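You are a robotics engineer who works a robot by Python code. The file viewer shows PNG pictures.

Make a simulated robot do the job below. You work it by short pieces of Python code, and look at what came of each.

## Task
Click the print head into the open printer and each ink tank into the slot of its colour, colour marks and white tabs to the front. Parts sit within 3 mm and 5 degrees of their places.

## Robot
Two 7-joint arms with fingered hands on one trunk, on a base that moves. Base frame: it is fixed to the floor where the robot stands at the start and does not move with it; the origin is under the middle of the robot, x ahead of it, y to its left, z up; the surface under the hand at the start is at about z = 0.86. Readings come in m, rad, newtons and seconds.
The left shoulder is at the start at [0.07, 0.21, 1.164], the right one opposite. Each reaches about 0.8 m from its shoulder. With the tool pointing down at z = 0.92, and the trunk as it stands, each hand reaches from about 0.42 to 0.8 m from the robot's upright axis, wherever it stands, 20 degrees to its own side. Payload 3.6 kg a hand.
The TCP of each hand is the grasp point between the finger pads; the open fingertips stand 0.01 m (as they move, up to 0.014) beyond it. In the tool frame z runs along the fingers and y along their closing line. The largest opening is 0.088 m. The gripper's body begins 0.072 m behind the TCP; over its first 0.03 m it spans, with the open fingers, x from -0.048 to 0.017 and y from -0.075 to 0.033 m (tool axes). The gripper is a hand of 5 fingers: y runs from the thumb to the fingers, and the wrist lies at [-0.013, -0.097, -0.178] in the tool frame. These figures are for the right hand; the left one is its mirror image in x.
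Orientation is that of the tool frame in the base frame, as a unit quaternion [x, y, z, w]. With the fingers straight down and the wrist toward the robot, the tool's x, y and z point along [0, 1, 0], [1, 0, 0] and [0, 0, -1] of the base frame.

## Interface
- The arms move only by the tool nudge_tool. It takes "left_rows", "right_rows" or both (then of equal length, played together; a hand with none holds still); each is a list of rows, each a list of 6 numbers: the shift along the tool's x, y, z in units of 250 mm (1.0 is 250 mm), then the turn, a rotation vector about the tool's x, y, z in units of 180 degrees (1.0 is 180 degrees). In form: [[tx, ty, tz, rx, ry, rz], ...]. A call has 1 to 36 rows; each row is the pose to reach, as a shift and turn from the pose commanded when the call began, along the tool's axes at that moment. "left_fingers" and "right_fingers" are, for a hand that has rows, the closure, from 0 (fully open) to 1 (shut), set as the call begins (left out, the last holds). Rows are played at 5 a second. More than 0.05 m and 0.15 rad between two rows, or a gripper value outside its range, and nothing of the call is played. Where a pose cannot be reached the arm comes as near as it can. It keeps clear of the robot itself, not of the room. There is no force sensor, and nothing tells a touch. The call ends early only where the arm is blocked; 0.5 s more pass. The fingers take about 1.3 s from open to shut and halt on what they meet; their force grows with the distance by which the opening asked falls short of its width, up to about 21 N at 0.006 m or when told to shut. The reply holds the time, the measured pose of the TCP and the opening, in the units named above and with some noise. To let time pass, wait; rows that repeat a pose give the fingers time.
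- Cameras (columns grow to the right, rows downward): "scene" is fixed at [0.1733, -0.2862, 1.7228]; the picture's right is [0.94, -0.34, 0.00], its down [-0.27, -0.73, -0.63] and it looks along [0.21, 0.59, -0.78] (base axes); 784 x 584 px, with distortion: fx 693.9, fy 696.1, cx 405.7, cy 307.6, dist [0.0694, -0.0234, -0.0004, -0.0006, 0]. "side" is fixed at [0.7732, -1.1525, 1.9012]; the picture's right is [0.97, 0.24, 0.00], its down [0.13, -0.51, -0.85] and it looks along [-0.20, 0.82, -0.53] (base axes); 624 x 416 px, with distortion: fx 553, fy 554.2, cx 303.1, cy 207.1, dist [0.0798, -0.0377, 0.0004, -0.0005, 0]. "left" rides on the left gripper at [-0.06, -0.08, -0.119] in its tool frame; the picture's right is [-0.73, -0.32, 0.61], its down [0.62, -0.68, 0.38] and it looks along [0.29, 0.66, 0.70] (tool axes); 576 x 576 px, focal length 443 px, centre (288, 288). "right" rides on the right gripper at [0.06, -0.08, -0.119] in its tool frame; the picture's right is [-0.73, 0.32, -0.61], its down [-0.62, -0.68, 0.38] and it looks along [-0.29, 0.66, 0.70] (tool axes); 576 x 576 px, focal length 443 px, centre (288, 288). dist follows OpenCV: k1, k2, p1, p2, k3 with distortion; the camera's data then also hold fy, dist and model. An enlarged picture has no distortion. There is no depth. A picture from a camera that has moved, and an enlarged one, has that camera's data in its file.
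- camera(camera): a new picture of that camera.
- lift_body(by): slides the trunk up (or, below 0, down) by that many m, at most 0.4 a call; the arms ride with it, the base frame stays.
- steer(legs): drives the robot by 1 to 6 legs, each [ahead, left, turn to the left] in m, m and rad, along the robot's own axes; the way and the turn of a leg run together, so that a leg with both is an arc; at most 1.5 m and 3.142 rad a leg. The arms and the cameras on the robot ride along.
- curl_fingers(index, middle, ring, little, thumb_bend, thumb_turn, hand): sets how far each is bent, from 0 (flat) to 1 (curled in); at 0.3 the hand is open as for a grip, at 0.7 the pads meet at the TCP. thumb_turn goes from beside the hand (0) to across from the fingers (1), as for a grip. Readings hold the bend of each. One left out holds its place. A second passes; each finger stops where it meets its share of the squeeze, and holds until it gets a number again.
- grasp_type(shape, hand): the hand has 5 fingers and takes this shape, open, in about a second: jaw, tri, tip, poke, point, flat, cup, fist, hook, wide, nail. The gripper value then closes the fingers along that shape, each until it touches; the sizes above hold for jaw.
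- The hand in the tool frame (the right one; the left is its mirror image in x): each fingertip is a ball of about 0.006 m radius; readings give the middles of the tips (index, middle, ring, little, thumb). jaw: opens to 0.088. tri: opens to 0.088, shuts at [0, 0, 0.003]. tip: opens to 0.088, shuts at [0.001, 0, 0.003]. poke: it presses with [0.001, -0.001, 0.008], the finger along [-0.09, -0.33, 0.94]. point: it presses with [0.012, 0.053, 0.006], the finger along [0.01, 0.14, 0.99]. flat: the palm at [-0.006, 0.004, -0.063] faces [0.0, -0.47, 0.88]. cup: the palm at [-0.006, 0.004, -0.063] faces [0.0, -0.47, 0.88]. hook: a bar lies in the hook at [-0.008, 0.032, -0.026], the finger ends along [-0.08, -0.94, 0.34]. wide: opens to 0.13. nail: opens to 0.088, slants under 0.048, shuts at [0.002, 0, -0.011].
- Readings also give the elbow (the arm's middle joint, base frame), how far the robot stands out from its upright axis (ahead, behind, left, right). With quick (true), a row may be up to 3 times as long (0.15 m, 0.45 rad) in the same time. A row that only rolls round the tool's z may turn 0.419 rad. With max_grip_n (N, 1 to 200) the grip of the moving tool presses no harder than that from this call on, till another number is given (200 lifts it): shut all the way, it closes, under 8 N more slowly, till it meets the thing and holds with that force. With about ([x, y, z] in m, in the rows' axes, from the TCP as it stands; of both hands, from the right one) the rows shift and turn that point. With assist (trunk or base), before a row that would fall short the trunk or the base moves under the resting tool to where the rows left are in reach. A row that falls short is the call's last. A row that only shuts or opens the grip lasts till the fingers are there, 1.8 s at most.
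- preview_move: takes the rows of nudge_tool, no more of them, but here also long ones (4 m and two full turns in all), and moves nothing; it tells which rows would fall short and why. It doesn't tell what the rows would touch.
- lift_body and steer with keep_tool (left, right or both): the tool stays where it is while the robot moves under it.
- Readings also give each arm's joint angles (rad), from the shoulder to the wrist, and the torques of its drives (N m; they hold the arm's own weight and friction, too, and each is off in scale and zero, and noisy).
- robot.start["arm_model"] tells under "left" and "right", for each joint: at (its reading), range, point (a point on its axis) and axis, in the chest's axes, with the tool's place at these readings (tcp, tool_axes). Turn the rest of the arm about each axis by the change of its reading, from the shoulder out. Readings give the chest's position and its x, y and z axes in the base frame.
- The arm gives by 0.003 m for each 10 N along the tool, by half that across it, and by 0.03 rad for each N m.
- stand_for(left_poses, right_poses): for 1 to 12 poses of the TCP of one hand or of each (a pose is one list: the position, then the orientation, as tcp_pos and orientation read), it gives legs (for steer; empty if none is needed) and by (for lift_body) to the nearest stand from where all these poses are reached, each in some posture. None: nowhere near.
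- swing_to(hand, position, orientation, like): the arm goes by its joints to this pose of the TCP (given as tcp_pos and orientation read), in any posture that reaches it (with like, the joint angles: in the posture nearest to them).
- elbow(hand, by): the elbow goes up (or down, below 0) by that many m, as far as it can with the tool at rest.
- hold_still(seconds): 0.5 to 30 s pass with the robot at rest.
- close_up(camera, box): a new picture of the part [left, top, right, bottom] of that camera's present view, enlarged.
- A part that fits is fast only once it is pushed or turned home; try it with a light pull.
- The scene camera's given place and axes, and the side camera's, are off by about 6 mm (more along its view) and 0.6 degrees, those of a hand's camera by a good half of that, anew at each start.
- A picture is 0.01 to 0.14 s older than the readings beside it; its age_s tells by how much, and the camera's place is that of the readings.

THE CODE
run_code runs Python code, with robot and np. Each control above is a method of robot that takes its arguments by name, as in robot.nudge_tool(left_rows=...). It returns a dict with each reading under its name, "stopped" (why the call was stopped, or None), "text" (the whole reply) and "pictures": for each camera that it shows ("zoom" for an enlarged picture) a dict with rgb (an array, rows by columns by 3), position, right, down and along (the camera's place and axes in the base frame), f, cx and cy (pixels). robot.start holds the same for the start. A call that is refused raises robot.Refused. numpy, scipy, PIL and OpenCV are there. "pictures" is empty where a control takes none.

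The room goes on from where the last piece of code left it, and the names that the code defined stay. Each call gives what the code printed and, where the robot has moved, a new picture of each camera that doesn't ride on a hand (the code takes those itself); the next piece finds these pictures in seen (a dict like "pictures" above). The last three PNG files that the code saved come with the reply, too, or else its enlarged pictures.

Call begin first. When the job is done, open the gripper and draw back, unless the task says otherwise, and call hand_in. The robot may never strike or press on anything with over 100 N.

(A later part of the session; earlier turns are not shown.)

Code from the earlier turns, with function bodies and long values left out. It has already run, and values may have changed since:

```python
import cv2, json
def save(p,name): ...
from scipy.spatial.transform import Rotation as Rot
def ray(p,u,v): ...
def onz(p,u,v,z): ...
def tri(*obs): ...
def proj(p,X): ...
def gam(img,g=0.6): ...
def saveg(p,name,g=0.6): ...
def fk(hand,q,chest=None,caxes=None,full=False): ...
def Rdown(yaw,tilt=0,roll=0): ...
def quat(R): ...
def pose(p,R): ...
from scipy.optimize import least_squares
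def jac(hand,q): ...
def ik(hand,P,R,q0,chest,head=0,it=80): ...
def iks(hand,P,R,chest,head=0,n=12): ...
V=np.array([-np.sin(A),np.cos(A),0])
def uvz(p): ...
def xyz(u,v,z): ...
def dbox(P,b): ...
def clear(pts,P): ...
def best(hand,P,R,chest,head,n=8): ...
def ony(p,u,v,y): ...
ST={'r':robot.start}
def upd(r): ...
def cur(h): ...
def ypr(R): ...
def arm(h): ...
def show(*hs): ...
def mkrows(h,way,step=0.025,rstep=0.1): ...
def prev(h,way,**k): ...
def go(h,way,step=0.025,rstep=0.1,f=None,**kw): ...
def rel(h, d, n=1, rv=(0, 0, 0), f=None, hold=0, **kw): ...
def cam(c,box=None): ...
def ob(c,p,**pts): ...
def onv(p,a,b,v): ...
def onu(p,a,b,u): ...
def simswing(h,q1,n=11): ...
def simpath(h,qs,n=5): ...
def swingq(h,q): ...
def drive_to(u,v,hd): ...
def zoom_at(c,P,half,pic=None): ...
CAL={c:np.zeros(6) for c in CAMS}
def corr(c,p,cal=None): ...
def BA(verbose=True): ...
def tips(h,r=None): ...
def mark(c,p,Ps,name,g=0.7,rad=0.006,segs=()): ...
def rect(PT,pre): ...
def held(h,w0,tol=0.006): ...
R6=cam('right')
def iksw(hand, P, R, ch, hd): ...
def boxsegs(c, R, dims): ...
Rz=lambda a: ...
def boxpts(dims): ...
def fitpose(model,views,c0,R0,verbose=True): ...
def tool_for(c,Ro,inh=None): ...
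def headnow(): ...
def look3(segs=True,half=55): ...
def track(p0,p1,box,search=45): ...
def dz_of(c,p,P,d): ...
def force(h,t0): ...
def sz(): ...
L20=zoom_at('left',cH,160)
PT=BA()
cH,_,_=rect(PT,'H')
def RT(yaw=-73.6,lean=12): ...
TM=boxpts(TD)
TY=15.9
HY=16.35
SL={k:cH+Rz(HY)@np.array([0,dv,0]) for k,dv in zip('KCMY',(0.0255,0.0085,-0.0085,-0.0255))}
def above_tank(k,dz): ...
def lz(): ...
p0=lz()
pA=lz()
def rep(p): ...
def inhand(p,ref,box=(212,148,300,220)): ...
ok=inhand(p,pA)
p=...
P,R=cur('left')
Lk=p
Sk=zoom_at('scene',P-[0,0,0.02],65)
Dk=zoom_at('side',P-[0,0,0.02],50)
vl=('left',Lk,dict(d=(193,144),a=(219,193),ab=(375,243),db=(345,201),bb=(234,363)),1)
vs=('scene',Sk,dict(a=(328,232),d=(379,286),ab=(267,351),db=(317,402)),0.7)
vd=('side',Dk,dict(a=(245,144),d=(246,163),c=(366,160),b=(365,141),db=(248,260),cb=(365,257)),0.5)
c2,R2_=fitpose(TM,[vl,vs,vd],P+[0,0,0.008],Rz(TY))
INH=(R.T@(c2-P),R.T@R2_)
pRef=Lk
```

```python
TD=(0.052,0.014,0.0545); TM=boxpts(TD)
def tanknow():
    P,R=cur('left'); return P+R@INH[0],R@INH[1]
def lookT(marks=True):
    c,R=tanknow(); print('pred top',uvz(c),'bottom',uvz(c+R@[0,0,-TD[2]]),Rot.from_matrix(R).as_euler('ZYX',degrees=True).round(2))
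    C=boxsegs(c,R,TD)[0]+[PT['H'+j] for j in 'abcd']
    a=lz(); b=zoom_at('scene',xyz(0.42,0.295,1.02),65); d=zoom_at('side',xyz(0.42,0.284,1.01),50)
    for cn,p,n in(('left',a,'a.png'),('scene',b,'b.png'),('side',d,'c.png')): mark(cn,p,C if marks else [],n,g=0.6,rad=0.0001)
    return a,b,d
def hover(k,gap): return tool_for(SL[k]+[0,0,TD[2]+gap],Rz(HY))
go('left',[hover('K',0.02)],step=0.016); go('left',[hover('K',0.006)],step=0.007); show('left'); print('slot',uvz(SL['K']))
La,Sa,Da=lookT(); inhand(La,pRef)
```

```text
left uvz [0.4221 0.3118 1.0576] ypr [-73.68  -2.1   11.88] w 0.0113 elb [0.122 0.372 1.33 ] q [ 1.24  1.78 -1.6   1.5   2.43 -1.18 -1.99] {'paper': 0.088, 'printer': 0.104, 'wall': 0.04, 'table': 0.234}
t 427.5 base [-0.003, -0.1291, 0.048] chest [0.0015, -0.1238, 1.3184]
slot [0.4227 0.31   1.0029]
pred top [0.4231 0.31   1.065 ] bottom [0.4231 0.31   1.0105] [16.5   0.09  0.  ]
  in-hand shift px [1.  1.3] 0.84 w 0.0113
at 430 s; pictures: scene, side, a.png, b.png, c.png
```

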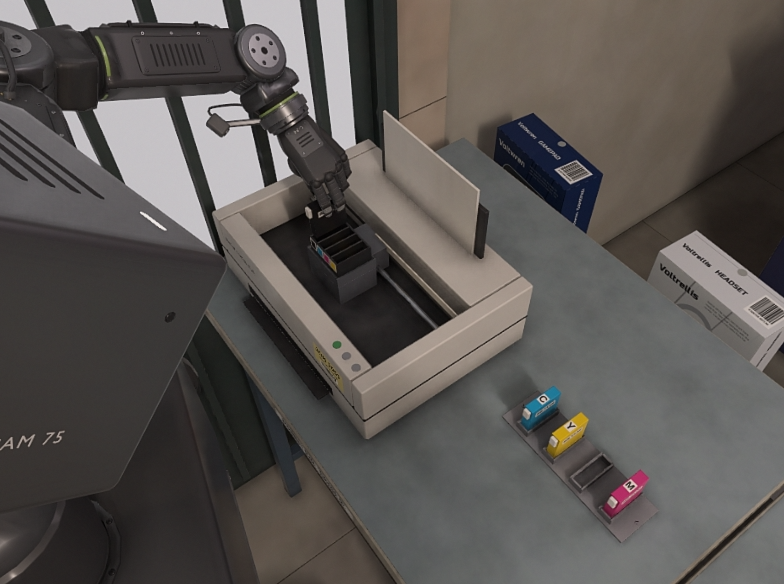

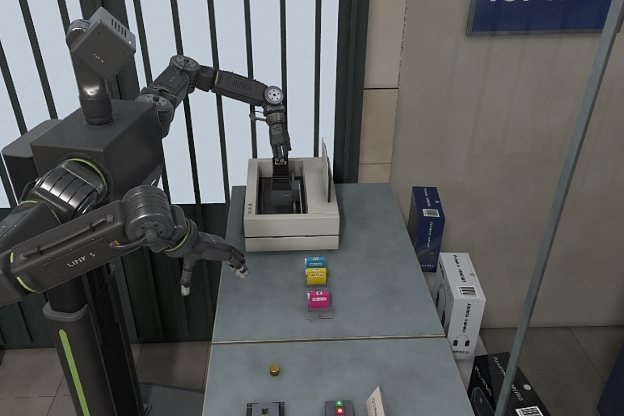

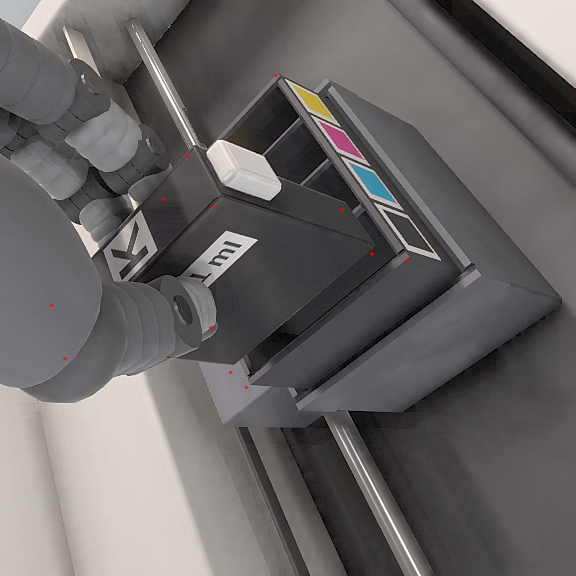

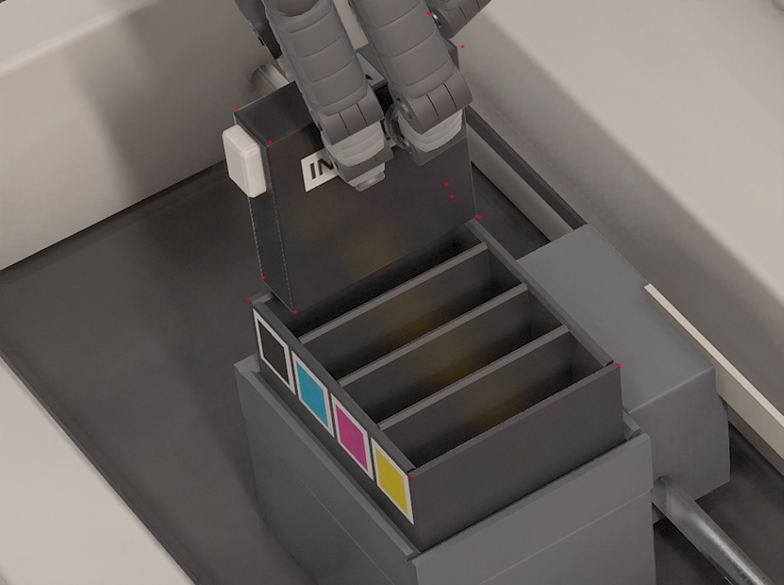

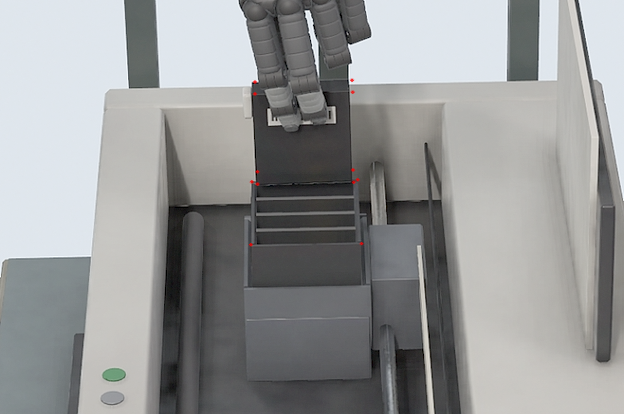

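```python
PT['cbb']=PT['cb']-[0,0,0.0578]
def reloc(c,p,pts,sp=0.002,sr=0.004):
    def res(x):
        q=corr(c,p,{c:CAL[c]+x}); out=[]
        for n,uv in pts.items(): out+=list((proj(q,PT[n])-uv)/q['f']*np.linalg.norm(PT[n]-q['position'])/0.0003)
        return np.r_[out,x[:3]/sp,x[3:]/sr]
    s=least_squares(res,np.zeros(6),x_scale=0.002)
    print(' reloc',c,(s.x[:3]*1000).round(1),np.degrees(s.x[3:]).round(2),'rms mm',round(0.3*np.sqrt(np.mean(s.fun[:-6]**2)),2))
    q=corr(c,p,{c:CAL[c]+s.x}); return q
CAL['raw']=np.zeros(6)
def relfit(k,views):
    c,R=tanknow(); vs=[]
    for cn,p,st,tk,w in views: vs.append(('raw',reloc(cn,p,st,*((0.002,0.004) if cn=='left' else (0.0007,0.0003))),tk,w))
    for sub in ([vs[0]],vs[1:],vs):
        if not sub: continue
        c2,R2=fitpose(TM,sub,c,R,verbose=False); b=c2+R2@[0,0,-TD[2]]
        print(len(sub),'bottom - slot mm',((Rz(HY).T@(b-SL[k]))*1000).round(1),'rot deg (u,v,z)',np.degrees(Rot.from_matrix(Rz(HY).T@R2).as_rotvec()).round(2))
    return c2,R2
TKL=dict(d=(194,145),a=(220,194),ab=(376,244),db=(346,202),bb=(235,364))
c2,R2_=relfit('K',[('left',La,dict(Hd=(281,74),Ha=(410,255),Hb=(251,385),cd=(326,80),ca=(480,272),cb=(298,412),cab=(561,301),cbb=(402,411)),TKL,1),
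 ('scene',Sa,dict(Ha=(249,301),Hd=(411,475),Hc=(619,366)),dict(a=(233,109),d=(267,145),ab=(263,281),db=(295,313),cb=(475,216)),0.8),
 ('side',Da,dict(Ha=(251,182),Hb=(357,180),Hc=(361,242),Hd=(250,245)),dict(d=(252,95),c=(350,93),db=(258,184),cb=(353,182)),0.5)])
```

```text
reloc left [-1.5  0.3 -1.7] [ 0.07 -0.02  0.19] rms mm 0.45
 reloc scene [-0.1 -0.2 -0.1] [ 0. -0.  0.] rms mm 0.15
 reloc side [ 0.1 -0.1 -0. ] [0. 0. 0.] rms mm 0.3
1 bottom - slot mm [-0.5 -1.   7.9] rot deg (u,v,z) [ 0.48 -0.2   0.32]
2 bottom - slot mm [0.4 1.1 6.7] rot deg (u,v,z) [-0.2  -0.52  0.67]
3 bottom - slot mm [-0.5 -0.7  8.3] rot deg (u,v,z) [ 0.18 -0.33  0.53]
at 430 s; pictures: none, as the robot has not moved
```

```python
P,R=cur('left'); INH=(R.T@(c2-P),R.T@R2_)
rel('left',[0.0003,0.0002,-0.0055],n=3,rv=(0,0.2,-0.3),hold=2); show('left')
La,Sa,Da=lookT(False); inhand(La,pRef)
zz=cam('left',[330,300,510,480]); saveg(zz,'c.png',0.5)
```

```text
left uvz [0.423  0.3122 1.0515] ypr [-74.27  -2.16  11.87] w 0.0113 elb [0.129 0.37  1.329] q [ 1.23  1.77 -1.61  1.49  2.44 -1.18 -2.01] {'paper': 0.087, 'printer': 0.098, 'wall': 0.04, 'table': 0.228}
t 433.0 base [-0.003, -0.1291, 0.048] chest [0.0015, -0.1238, 1.3184]
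pred top [0.4226 0.3095 1.0597] bottom [0.423  0.3096 1.0052] [16.29 -0.32  0.12]
  in-hand shift px [1.  1.3] 0.84 w 0.0113
at 437 s; pictures: scene, side, a.png, b.png, c.png
```

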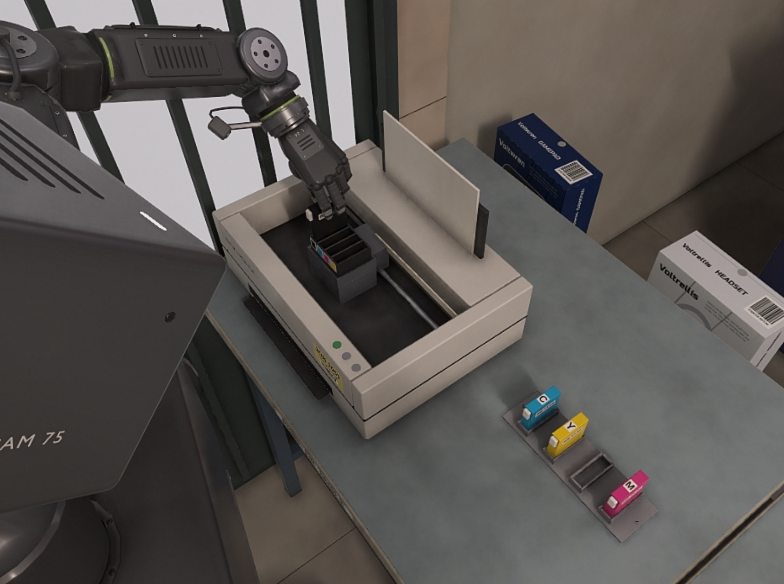

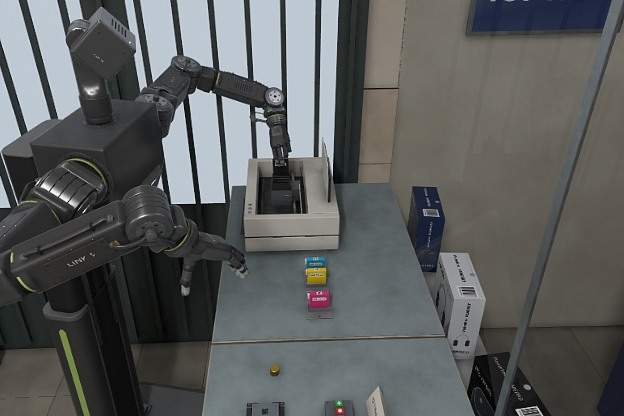

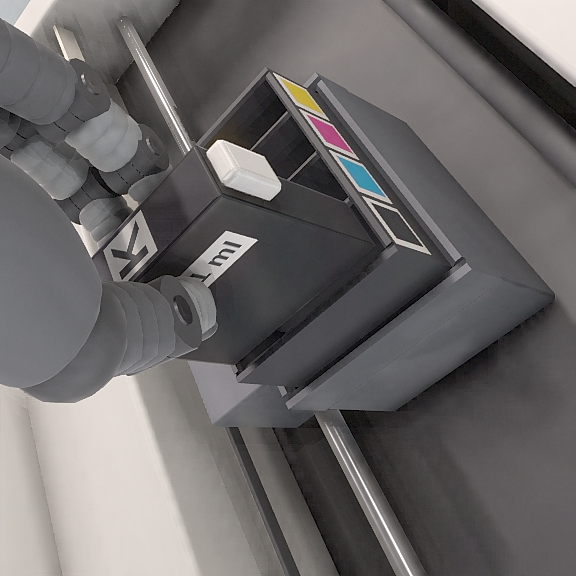

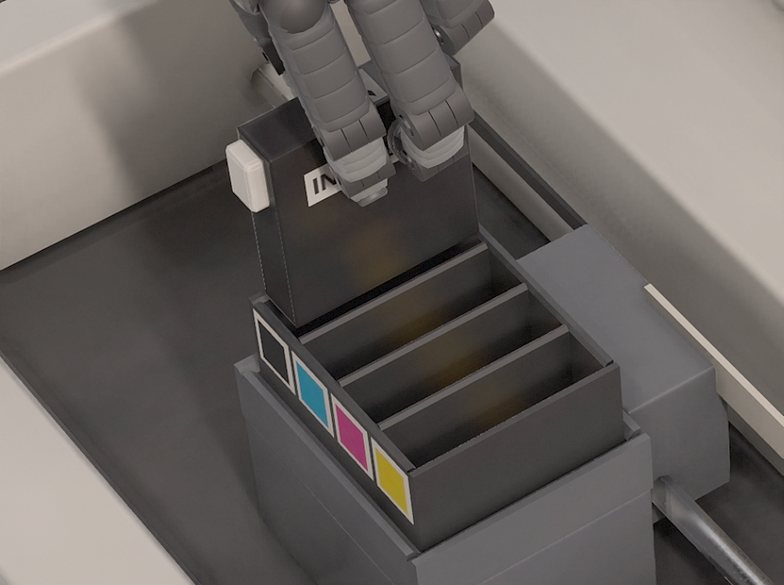

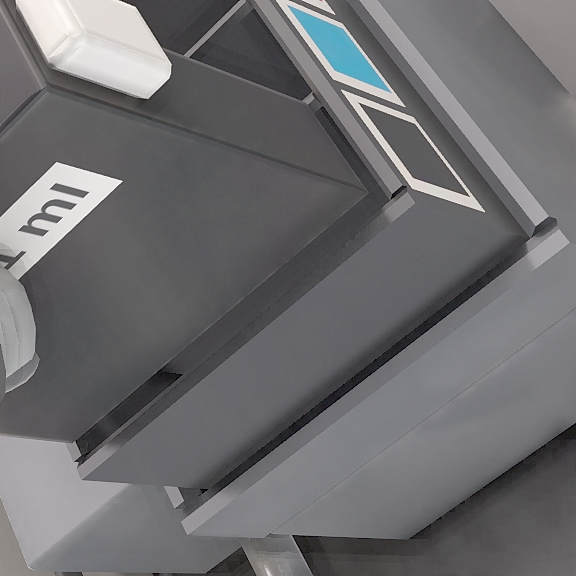

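```python
def descend(steps,ref,lim=5):
    for dz in steps:
        rel('left',[0,0,-dz],n=max(2,int(dz/0.002)),hold=1); p=lz(); d,s=track(ref,p,(212,148,280,200)); c,R=tanknow()
        print(' bottom',uvz(c+R@[0,0,-TD[2]]),'shift',d.round(1),round(s,2),'w',ST['r']['left_gripper_width'])
        if np.linalg.norm(d)>lim: return False
    return True
ok=descend([0.004,0.004,0.006,0.007,0.007],La); print(ok); show('left')
Lb,Sb,Db=lookT(False)
```

```text
bottom [0.4223 0.3084 1.0009] shift [-0.1  0.2] 0.99 w 0.0113
 bottom [0.4241 0.3093 0.9963] shift [-0.2  0.2] 0.99 w 0.0113
 bottom [0.4224 0.3085 0.991 ] shift [-1.3  0.2] 0.99 w 0.0113
 bottom [0.4215 0.309  0.9846] shift [-17.1  -3. ] 0.96 w 0.0117
False
left uvz [0.4215 0.3114 1.0309] ypr [-74.13  -1.94  11.9 ] w 0.0117 elb [0.135 0.37  1.322] q [ 1.21  1.74 -1.66  1.47  2.47 -1.13 -2.06] {'paper': 0.088, 'printer': 0.078, 'wall': 0.04, 'table': 0.208}
t 445.5 base [-0.003, -0.1291, 0.048] chest [0.0014, -0.1241, 1.3184]
pred top [0.4212 0.3087 1.0391] bottom [0.4215 0.309  0.9846] [16.42 -0.35  0.34]
at 448 s; pictures: scene, side, a.png, b.png, c.png
```

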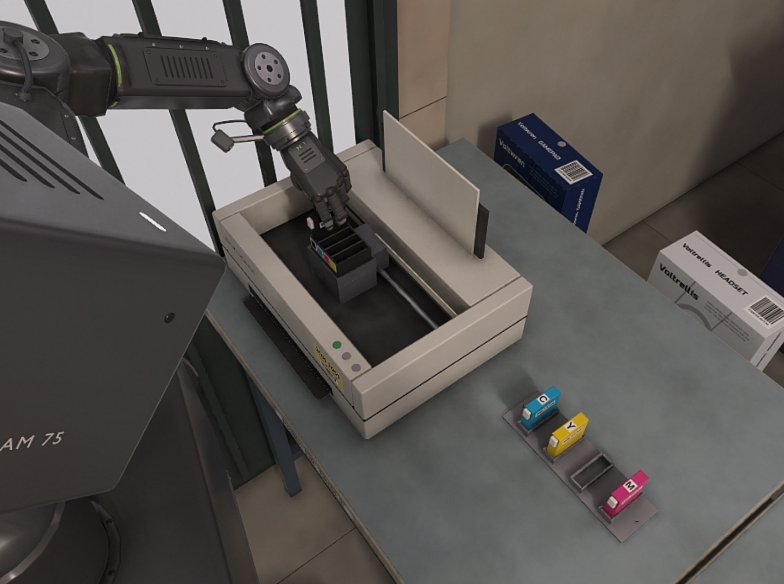

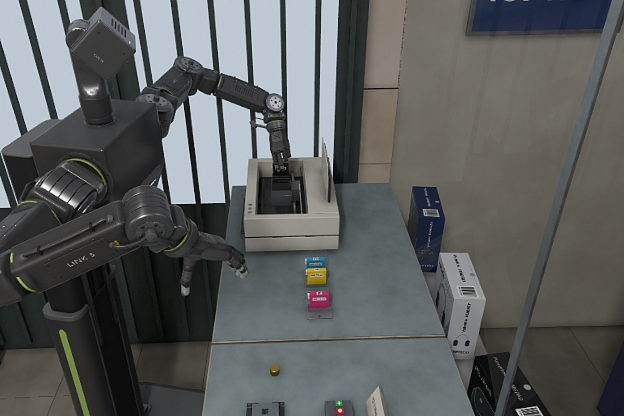

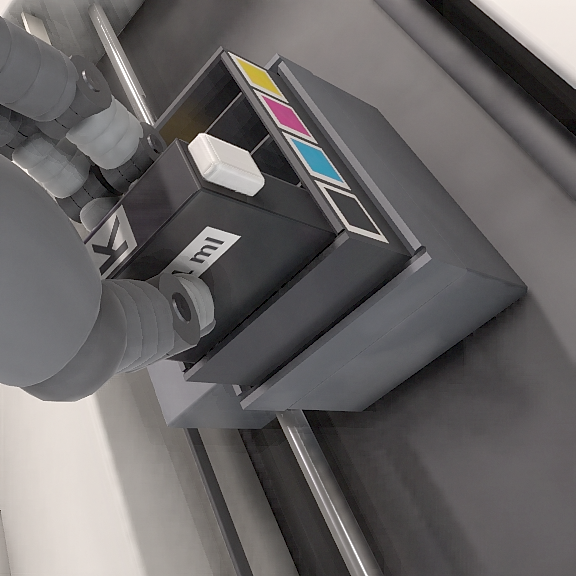

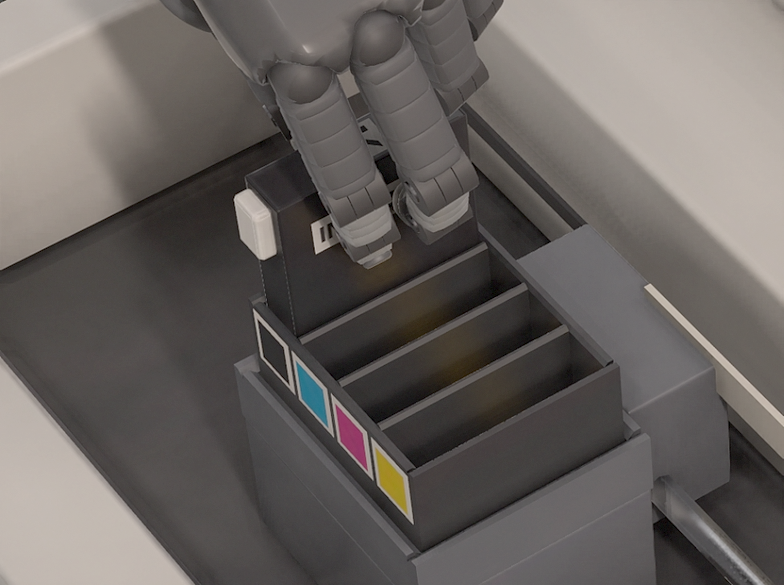

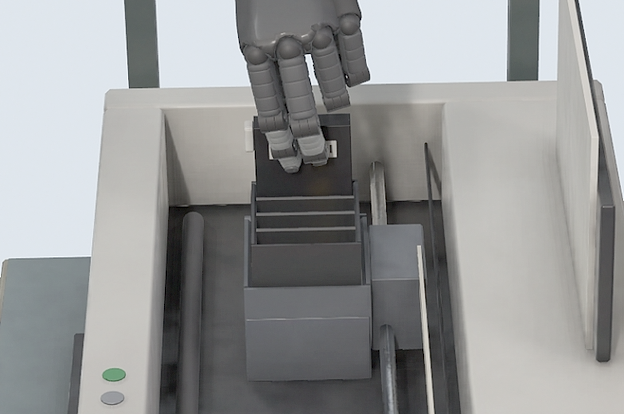

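```python
rel('left',[0,0,0],f=0.66,hold=3); rel('left',[0,0,0.045],n=5); show('left')
Lb,Sb,Db=lookT(False)
```

```text
left uvz [0.4226 0.3126 1.0764] ypr [-74.27  -2.14  11.76] w 0.0304 elb [0.12  0.37  1.331] q [ 1.24  1.79 -1.55  1.51  2.41 -1.23 -1.96] {'paper': 0.09, 'printer': 0.122, 'wall': 0.04, 'table': 0.252}
t 453.9 base [-0.003, -0.1291, 0.048] chest [0.0014, -0.1239, 1.3184]
pred top [0.4223 0.3099 1.0846] bottom [0.4225 0.31   1.0301] [16.28 -0.21  0.14]
at 456 s; pictures: scene, side, a.png, b.png, c.png
```

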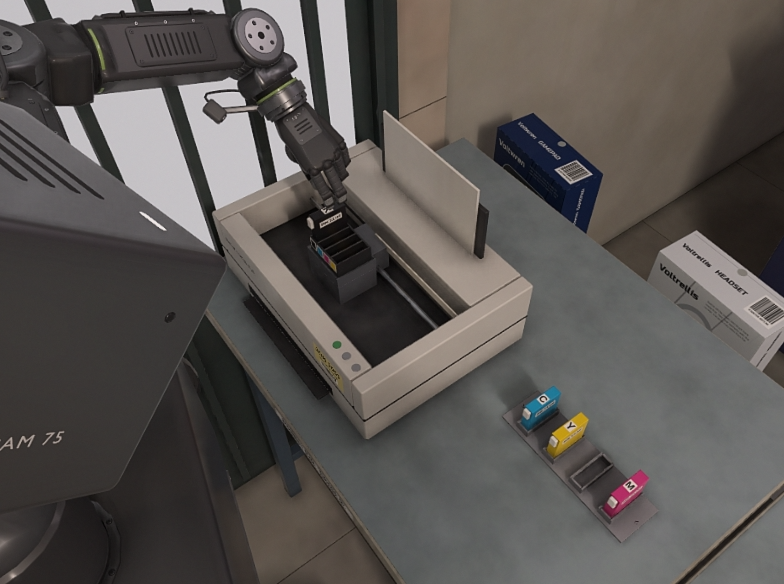

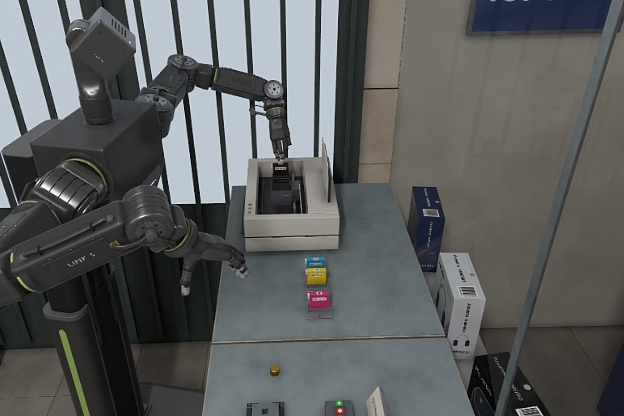

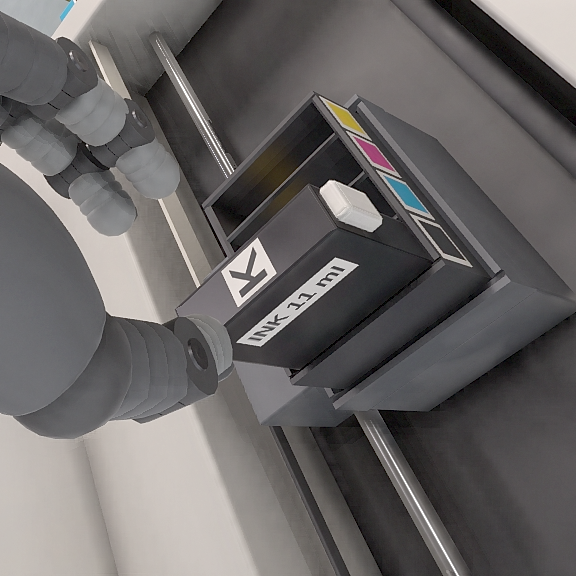

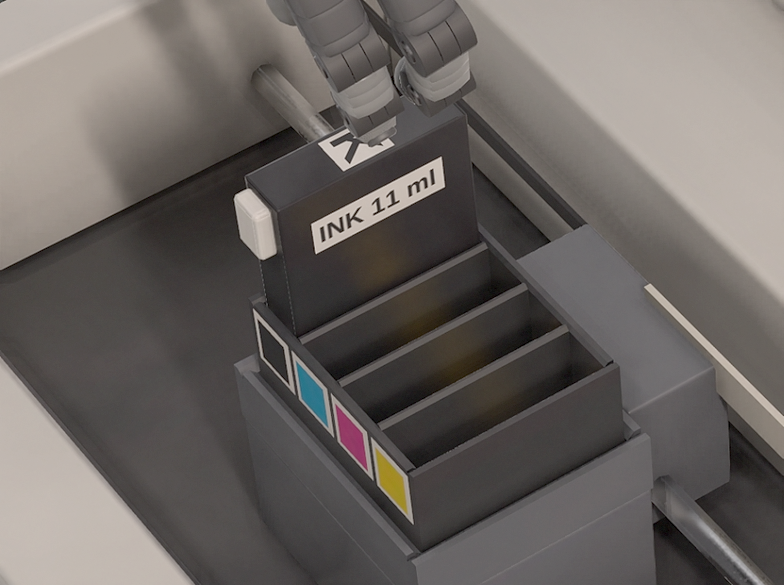

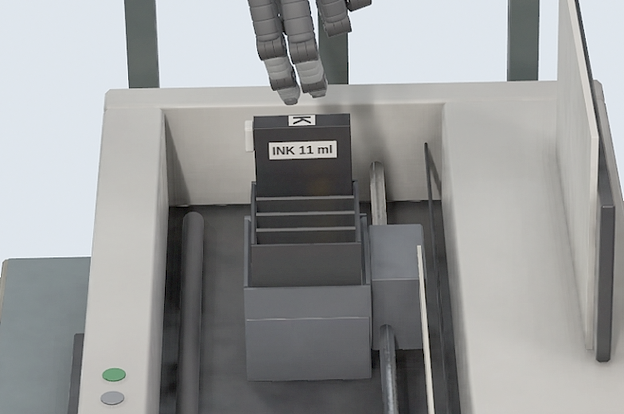

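```python
vs=('scene',Sb,dict(a=(244,176),d=(277,211),c=(466,112)),0.8); vd=('side',Db,dict(a=(253,117),b=(349,114),c=(350,126),d=(254,128)),0.5); vl=('left',Lb,dict(d=(311,183),a=(338,226),c=(176,310)),0.7)
cT,RT_=fitpose(TM,[vs,vd,vl],SL['K']+[0,0,0.04],Rz(HY))
rel('left',[0,-0.02,0.015],n=2)
r=upd(robot.grasp_type(shape='poke',hand='left')); print(r['left_fingertips'],r['left_bend'])
Rp=Rot.from_rotvec(-np.radians(8)*V).as_matrix()@Rdown(HY-90)
def pokepose(top,gap,Rp=Rp):
    t=np.array(ST['r']['left_fingertips'][0]); return top+[0,0,0.006+gap]-Rp@t, Rp
prev('left',[pokepose(cT,0.008),pokepose(cT,-0.035)])
go('left',[pokepose(cT,0.02)],step=0.012); go('left',[pokepose(cT,0.006)],step=0.007); show('left'); print(uvz(tips('left')[0]),ST['r']['left_fingertips'])
def lookP():
    T=list(tips('left')[[0]]); a=lz(); b=zoom_at('scene',xyz(0.42,0.295,1.02),65); d=zoom_at('side',xyz(0.42,0.284,1.01),50)
    for cn,p,n in(('left',a,'a.png'),('scene',b,'b.png'),('side',d,'c.png')): mark(cn,p,T,n,g=0.6)
    return a,b,d
Lp,Sp,Dp=lookP()
```

```text
fit [0.4215 0.3095 1.0444] yaw,pitch,roll [16.52 -0.65  0.7 ] res mm [-0.3  0.4 -0.4  0.3 -0.4  0.6 -0.1 -0.1  0.  -0.1 -0.1  0.  -0.4  0.3 -0.8  0.3 -0.4  0.6 -0.7  0.4]
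[[-0.0004, 0.0029, 0.0027], [0.0081, -0.003, -0.0348], [0.0215, -0.006, -0.041], [0.0327, -0.0072, -0.0472], [-0.0099, 0.0007, -0.0307]] [0.7, 0.9, 0.91, 0.92, 1.0, 0.92]
preview 4 every row is in reach
left fingertips at the last pose, as now bent (base frame): [[0.31, 0.42, 1.014], [0.313, 0.425, 1.057], [0.324, 0.431, 1.066], [0.332, 0.435, 1.072], [0.302, 0.42, 1.05]]
left uvz [0.4246 0.3111 1.0585] ypr [-73.84   0.5    7.94] w 0.0 elb [0.135 0.371 1.33 ] q [ 1.2   1.74 -1.54  1.48  2.36 -1.23 -1.89] {'paper': 0.079, 'printer': 0.109, 'wall': 0.048, 'table': 0.239}
t 464.6 base [-0.003, -0.1291, 0.048] chest [0.0016, -0.1238, 1.3184]
[0.4229 0.3112 1.0563] [[-0.002, 0.0, 0.0019], [0.0068, -0.0024, -0.039], [0.0216, -0.0057, -0.0457], [0.0309, -0.0082, -0.0506], [-0.0046, -0.0041, -0.0354]]
at 467 s; pictures: scene, side, a.png, b.png, c.png
```

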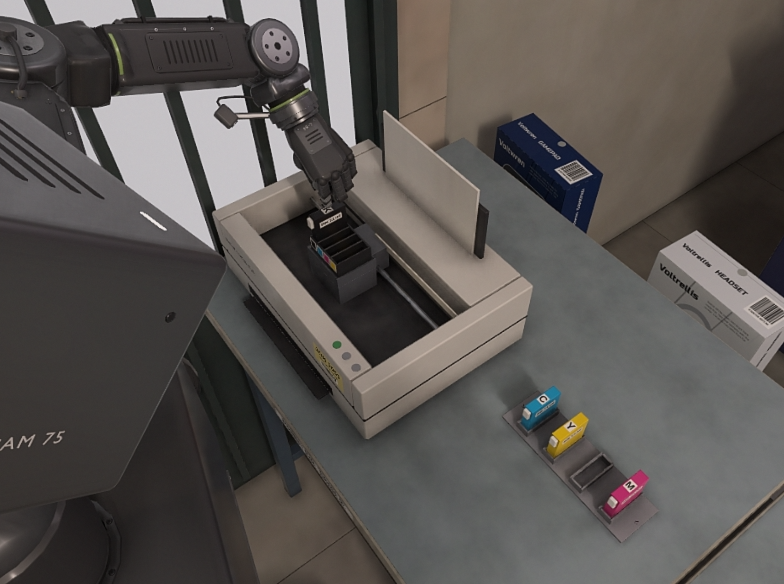

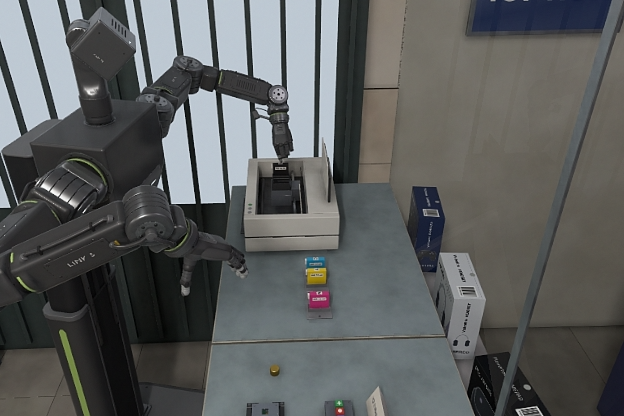

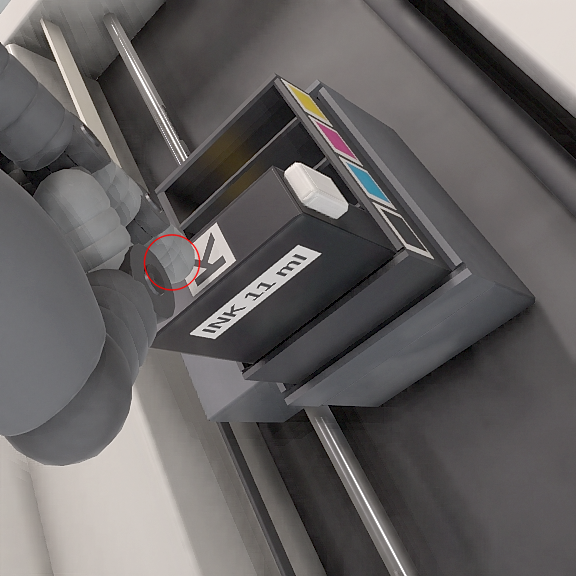

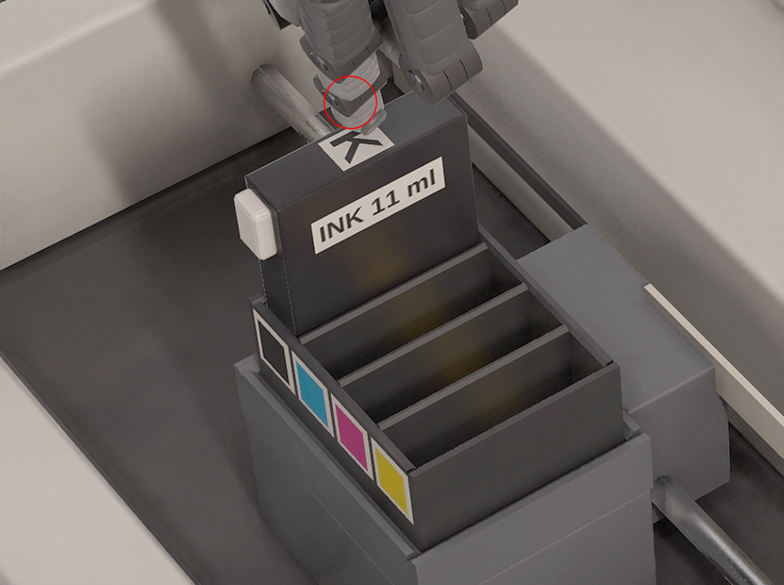

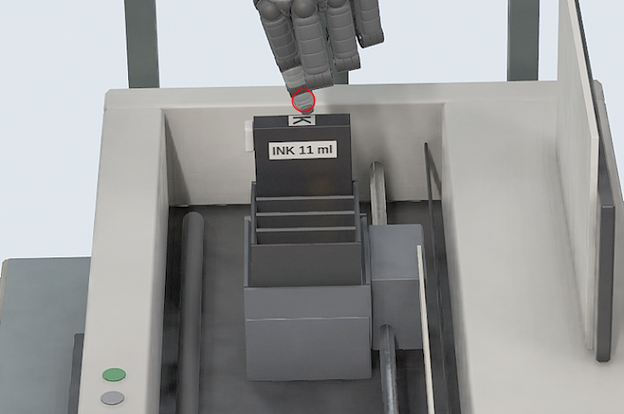

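```python
def szT(): return zoom_at('scene',xyz(0.42,0.295,1.02),65)
def tabbox(s,top):
    a=proj(corr('scene',s),top+Rz(HY)@np.array([-0.029,0,-0.008])); return (int(a[0]-22),int(a[1]-36),int(a[0]+22),int(a[1]+36))
def track2(p0,p1,box,up=15,down=100,side=25):
    x0,y0,x1,y1=box; a=p0['rgb'][y0:y1,x0:x1].astype(np.float32)
    X0,Y0=max(0,x0-side),max(0,y0-up); b=p1['rgb'][Y0:y1+down,X0:x1+side].astype(np.float32)
    m=cv2.matchTemplate(b,a,cv2.TM_CCOEFF_NORMED); j,i=np.unravel_index(m.argmax(),m.shape)
    def sub(l,c,r): return 0.5*(l-r)/(l-2*c+r+1e-12)
    dx=sub(*m[j,i-1:i+2]) if 0<i<m.shape[1]-1 else 0; dy=sub(*m[j-1:j+2,i]) if 0<j<m.shape[0]-1 else 0
    return np.array([X0+i+dx-x0,Y0+j+dy-y0]),float(m.max())
PS={}
def press_start(top,s):
    PS.update(top=top.copy(),s=s,box=tabbox(s,top),t0=np.array(ST['r']['left_joint torques']),z0=cur('left')[0][2],cmd=0,dz=0)
def press_step(dz,du=0,dv=0):
    rel('left',[du,dv,-dz],n=max(2,int(abs(dz)/0.0015)),hold=1); PS['cmd']-=dz
    s=szT(); d,sc=track2(PS['s'],s,PS['box']); h,lat=dz_of('scene',s,PS['top']+Rz(HY)@np.array([-0.029,0,-0.018]),d); F=force('left',PS['t0'])
    lag=(cur('left')[0][2]-PS['z0']-PS['cmd'])*1000; mv=h-PS['dz']; PS['dz']=h
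    print('cmd %.0f lag %.1f tank dz %.1f (top %.4f) lat %.1f sc %.2f'%(PS['cmd']*1000,lag,h,PS['top'][2]+h/1000,lat,sc),'F',F,'tip',uvz(tips('left')[0]),ST['r']['left_fingertips'][0])
    return mv,F,lag
rel('left',[-0.001,-0.002,0],n=1,hold=1)
press_start(cT,Sp)
for dz in [0.006,0.005,0.005,0.005,0.005]:
    mv,F,lag=press_step(dz)
    if F[2]<-20 or lag>10: break
Lq,Sq,Dq=lookP()
```

```text
cmd -6 lag -0.5 tank dz -0.3 (top 1.0441) lat -0.0 sc 1.00 F [-0.5 -0.2 -2.8] tip [0.4211 0.3077 1.049 ] [-0.002, 0.0, 0.0019]
cmd -11 lag 2.3 tank dz -5.1 (top 1.0393) lat 1.1 sc 0.99 F [ 0.4  0.5 -3.5] tip [0.4212 0.3077 1.0468] [-0.002, 0.0, 0.0019]
cmd -16 lag 5.0 tank dz -7.6 (top 1.0368) lat 0.3 sc 0.99 F [-0.   0.7 -7.4] tip [0.4218 0.3092 1.0443] [-0.0022, -0.0012, 0.0021]
cmd -21 lag 3.4 tank dz -12.1 (top 1.0323) lat -0.3 sc 0.99 F [-0.9 -1.  -8. ] tip [0.4221 0.3081 1.0364] [-0.0018, -0.0002, 0.0035]
cmd -26 lag 4.4 tank dz -17.4 (top 1.0270) lat -0.1 sc 0.98 F [-0.9 -2.  -9.7] tip [0.4204 0.3088 1.0341] [-0.002, -0.0002, 0.0017]
at 482 s; pictures: scene, side, a.png, b.png, c.png
```

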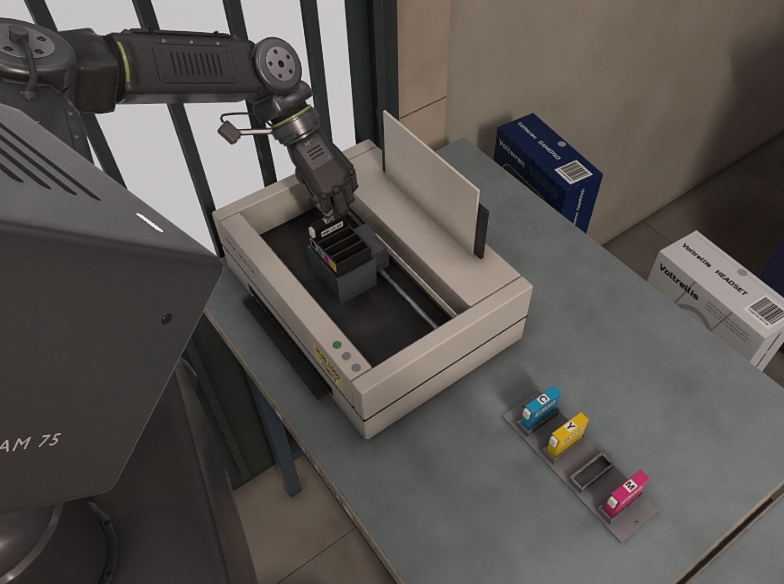

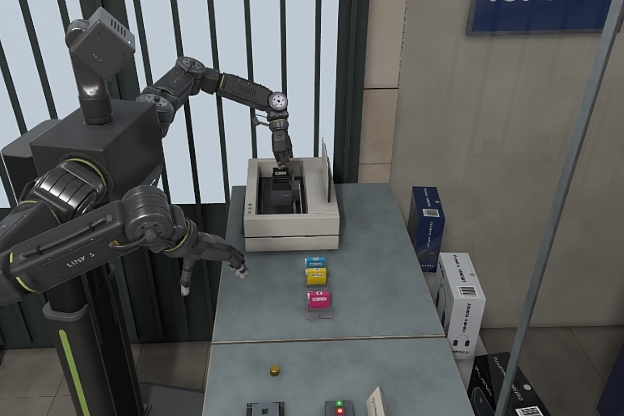

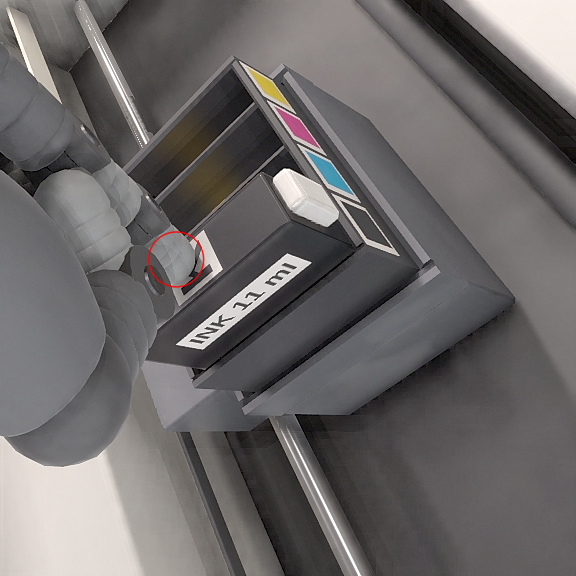

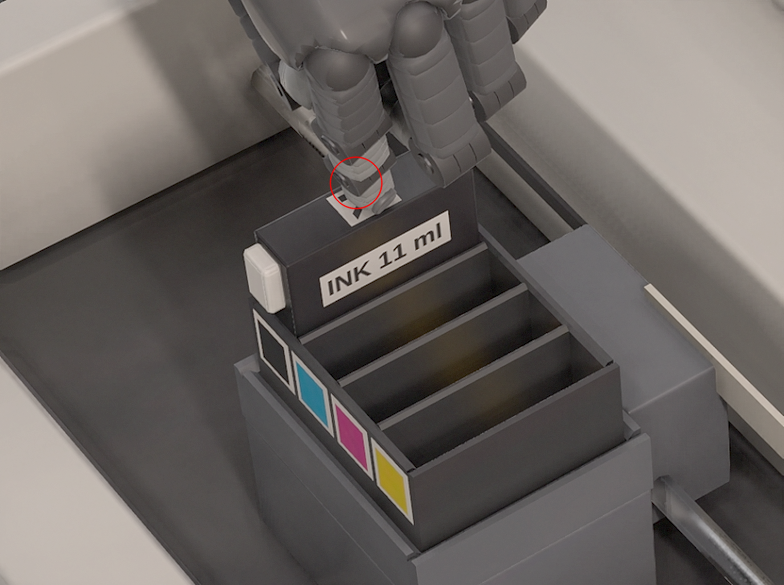

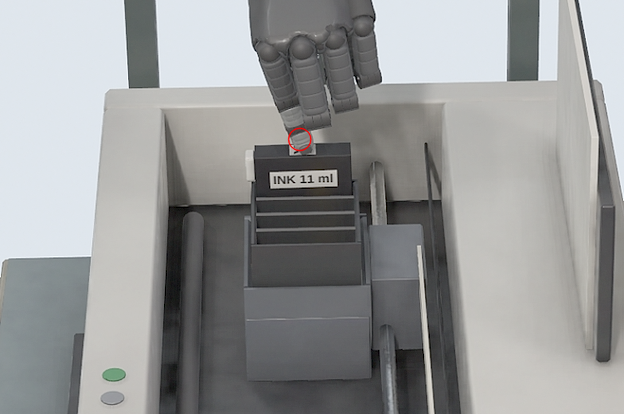

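```python
still=0
for k in range(8):
    mv,F,lag=press_step(0.003)
    still=still+1 if mv>-0.3 else 0
    if F[2]<-25 or lag>13: break
Lq,Sq,Dq=lookP()
```

```text
cmd -29 lag 7.0 tank dz -18.0 (top 1.0264) lat -0.9 sc 0.97 F [ -1.6  -2.  -12.5] tip [0.4222 0.3075 1.0316] [-0.0019, -0.0002, 0.0039]
cmd -32 lag 9.8 tank dz -18.4 (top 1.0260) lat -1.0 sc 0.97 F [ -2.9  -4.  -19.9] tip [0.4221 0.3072 1.0314] [-0.0019, -0.0002, 0.0039]
cmd -35 lag 12.0 tank dz -18.5 (top 1.0259) lat -0.9 sc 0.97 F [ -4.1  -3.  -23.8] tip [0.4224 0.3082 1.0332] [-0.0024, -0.0008, 0.0012]
cmd -38 lag 14.6 tank dz -18.5 (top 1.0259) lat -0.9 sc 0.97 F [ -5.2  -2.  -30.3] tip [0.422  0.3079 1.0317] [-0.002, -0.0007, 0.0023]
at 494 s; pictures: scene, side, a.png, b.png, c.png
```

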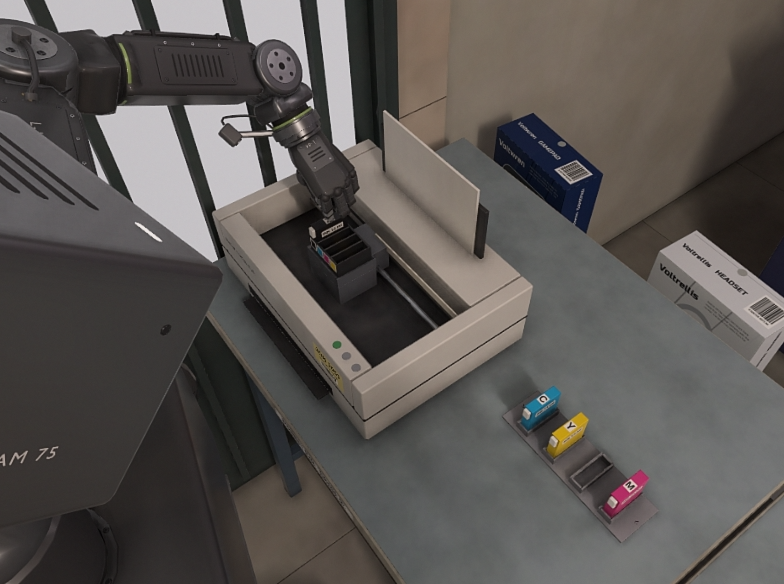

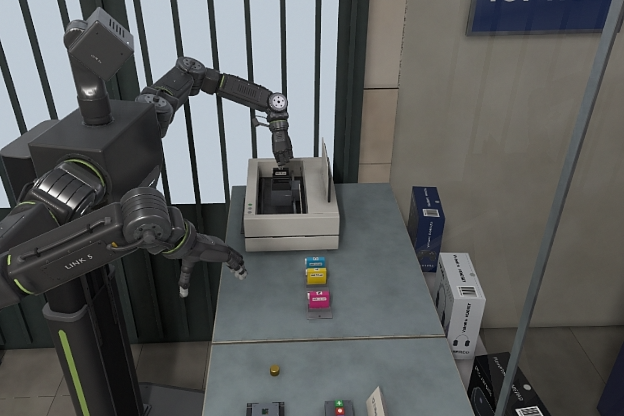

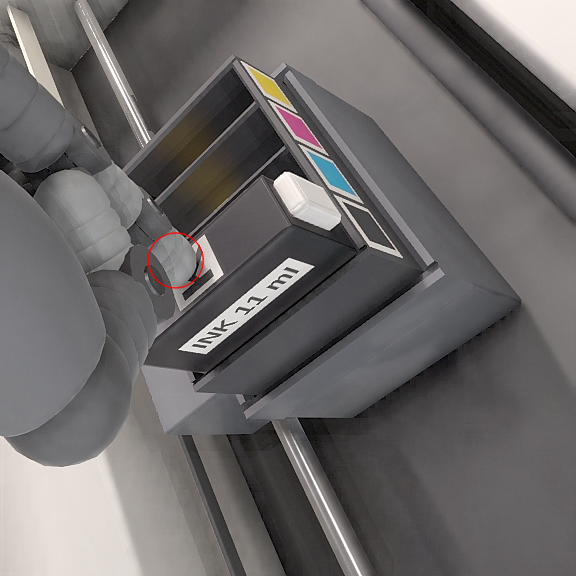

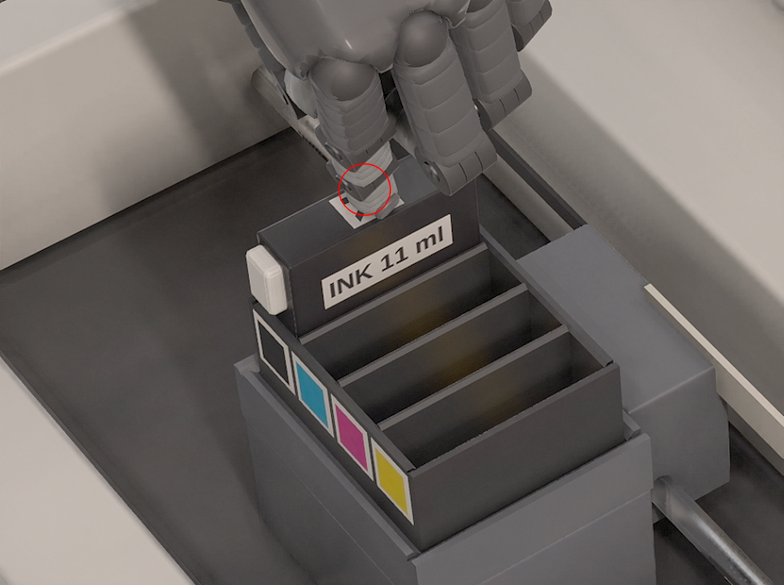

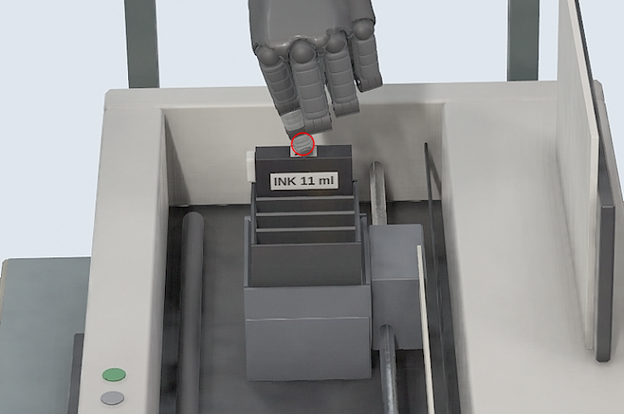

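```python
press_step(-0.012); press_step(-0.01); rel('left',[0,0,0.03],n=3)
def blob(p,c0,rad,col):
    im=p['rgb'].astype(float); Y,X=np.mgrid[:im.shape[0],:im.shape[1]]; m=(X-c0[0])**2+(Y-c0[1])**2<rad**2
    r,g,b=im[...,0],im[...,1],im[...,2]
    s={'Y':np.minimum(r,g)-b,'M':r-g,'C':b-r}[col]*m; w=s>0.5*np.percentile(s[m],90)
    n,lab=cv2.connectedComponents(w.astype(np.uint8)); w=lab==lab[int(c0[1]),int(c0[0])]
    return np.array([X[w].mean(),Y[w].mean()]),w.sum()
c2h,ya,yb=rect(PT,'h2'); R2h=Rz((ya+yb-90)/2)
def headframe(q,c,R):
    q=dict(q); q['position']=R.T@(q['position']-c)
    for k in('right','down','along'): q[k]=R.T@q[k]
    return q
for n in 'abcd': print(n,proj(corr('right',R6),PT['h2'+n]))
qa=headframe(reloc('left',L20,dict(Ha=(236,460),Hb=(150,289),Hc=(349,128),Hd=(492,282))),cH,Rz(HY))
qb=headframe(reloc('right',R6,dict(h2d=(160,333),h2a=(272,417),h2c=(83,443),h2cb=(56,459))),c2h,R2h)
for col,a,b in(('Y',(396,240),(104,433)),('M',(346,277),(135,455))):
    A_=blob(L20,a,24,col); B_=blob(R6,b,14,col); print(col,A_,B_,tri((qa,*A_[0]),(qb,*B_[0])))
A1=blob(L20,(396,240),24,'Y')[0];A2=blob(L20,(346,277),24,'M')[0]
for dep in (0.028,0.030,0.032,0.034,0.036,0.038): print(dep,onz(qa,*A1,-dep),onz(qa,*A2,-dep))
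Lq,Sq,Dq=lookP()
```

```text
cmd -26 lag 2.9 tank dz -17.0 (top 1.0274) lat -0.4 sc 0.98 F [-0.7 -2.9 -6.2] tip [0.4217 0.3066 1.0316] [-0.0017, 0.0027, 0.0028]
cmd -16 lag 0.5 tank dz -16.3 (top 1.0281) lat 0.2 sc 0.99 F [-1.   0.6  1.7] tip [0.4226 0.3087 1.0401] [-0.001, -0.0005, 0.002]
h2 centre [ 0.6544 -0.0347  0.9022] len 0.0582 0.071 yaw -2.17 87.44
a [272.5605 416.7609]
b [225.5604 535.157 ]
c [ 83.2722 448.7631]
d [161.4743 333.4017]
 reloc left [-0.1 -0.2 -0.3] [ 0.03 -0.01 -0.04] rms mm 0.06
 reloc right [ 0.9  2.2 -1.5] [ 0.52 -0.06  0.04] rms mm 0.65
Y (array([395.6763, 239.773 ]), np.int64(868)) (array([104.0417, 434.0104]), np.int64(288)) (array([ 0.0123, -0.0258, -0.0316]), [2.198089660551961e-05, 2.1980896605519284e-05])
M (array([345.7431, 276.9047]), np.int64(829)) (array([137.3396, 454.7987]), np.int64(159)) (array([ 0.0123, -0.0079, -0.0311]), [0.000769504155919452, 0.0007695041559194575])
0.028 [ 0.0102 -0.0258 -0.028 ] [ 0.0102 -0.0089 -0.028 ]
0.03 [ 0.0114 -0.0258 -0.03  ] [ 0.0114 -0.0088 -0.03  ]
0.032 [ 0.0126 -0.0258 -0.032 ] [ 0.0126 -0.0086 -0.032 ]
0.034 [ 0.0138 -0.0258 -0.034 ] [ 0.0138 -0.0084 -0.034 ]
0.036 [ 0.015  -0.0258 -0.036 ] [ 0.015  -0.0082 -0.036 ]
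0.038 [ 0.0161 -0.0258 -0.038 ] [ 0.0162 -0.0081 -0.038 ]
at 505 s; pictures: scene, side, a.png, b.png, c.png
```

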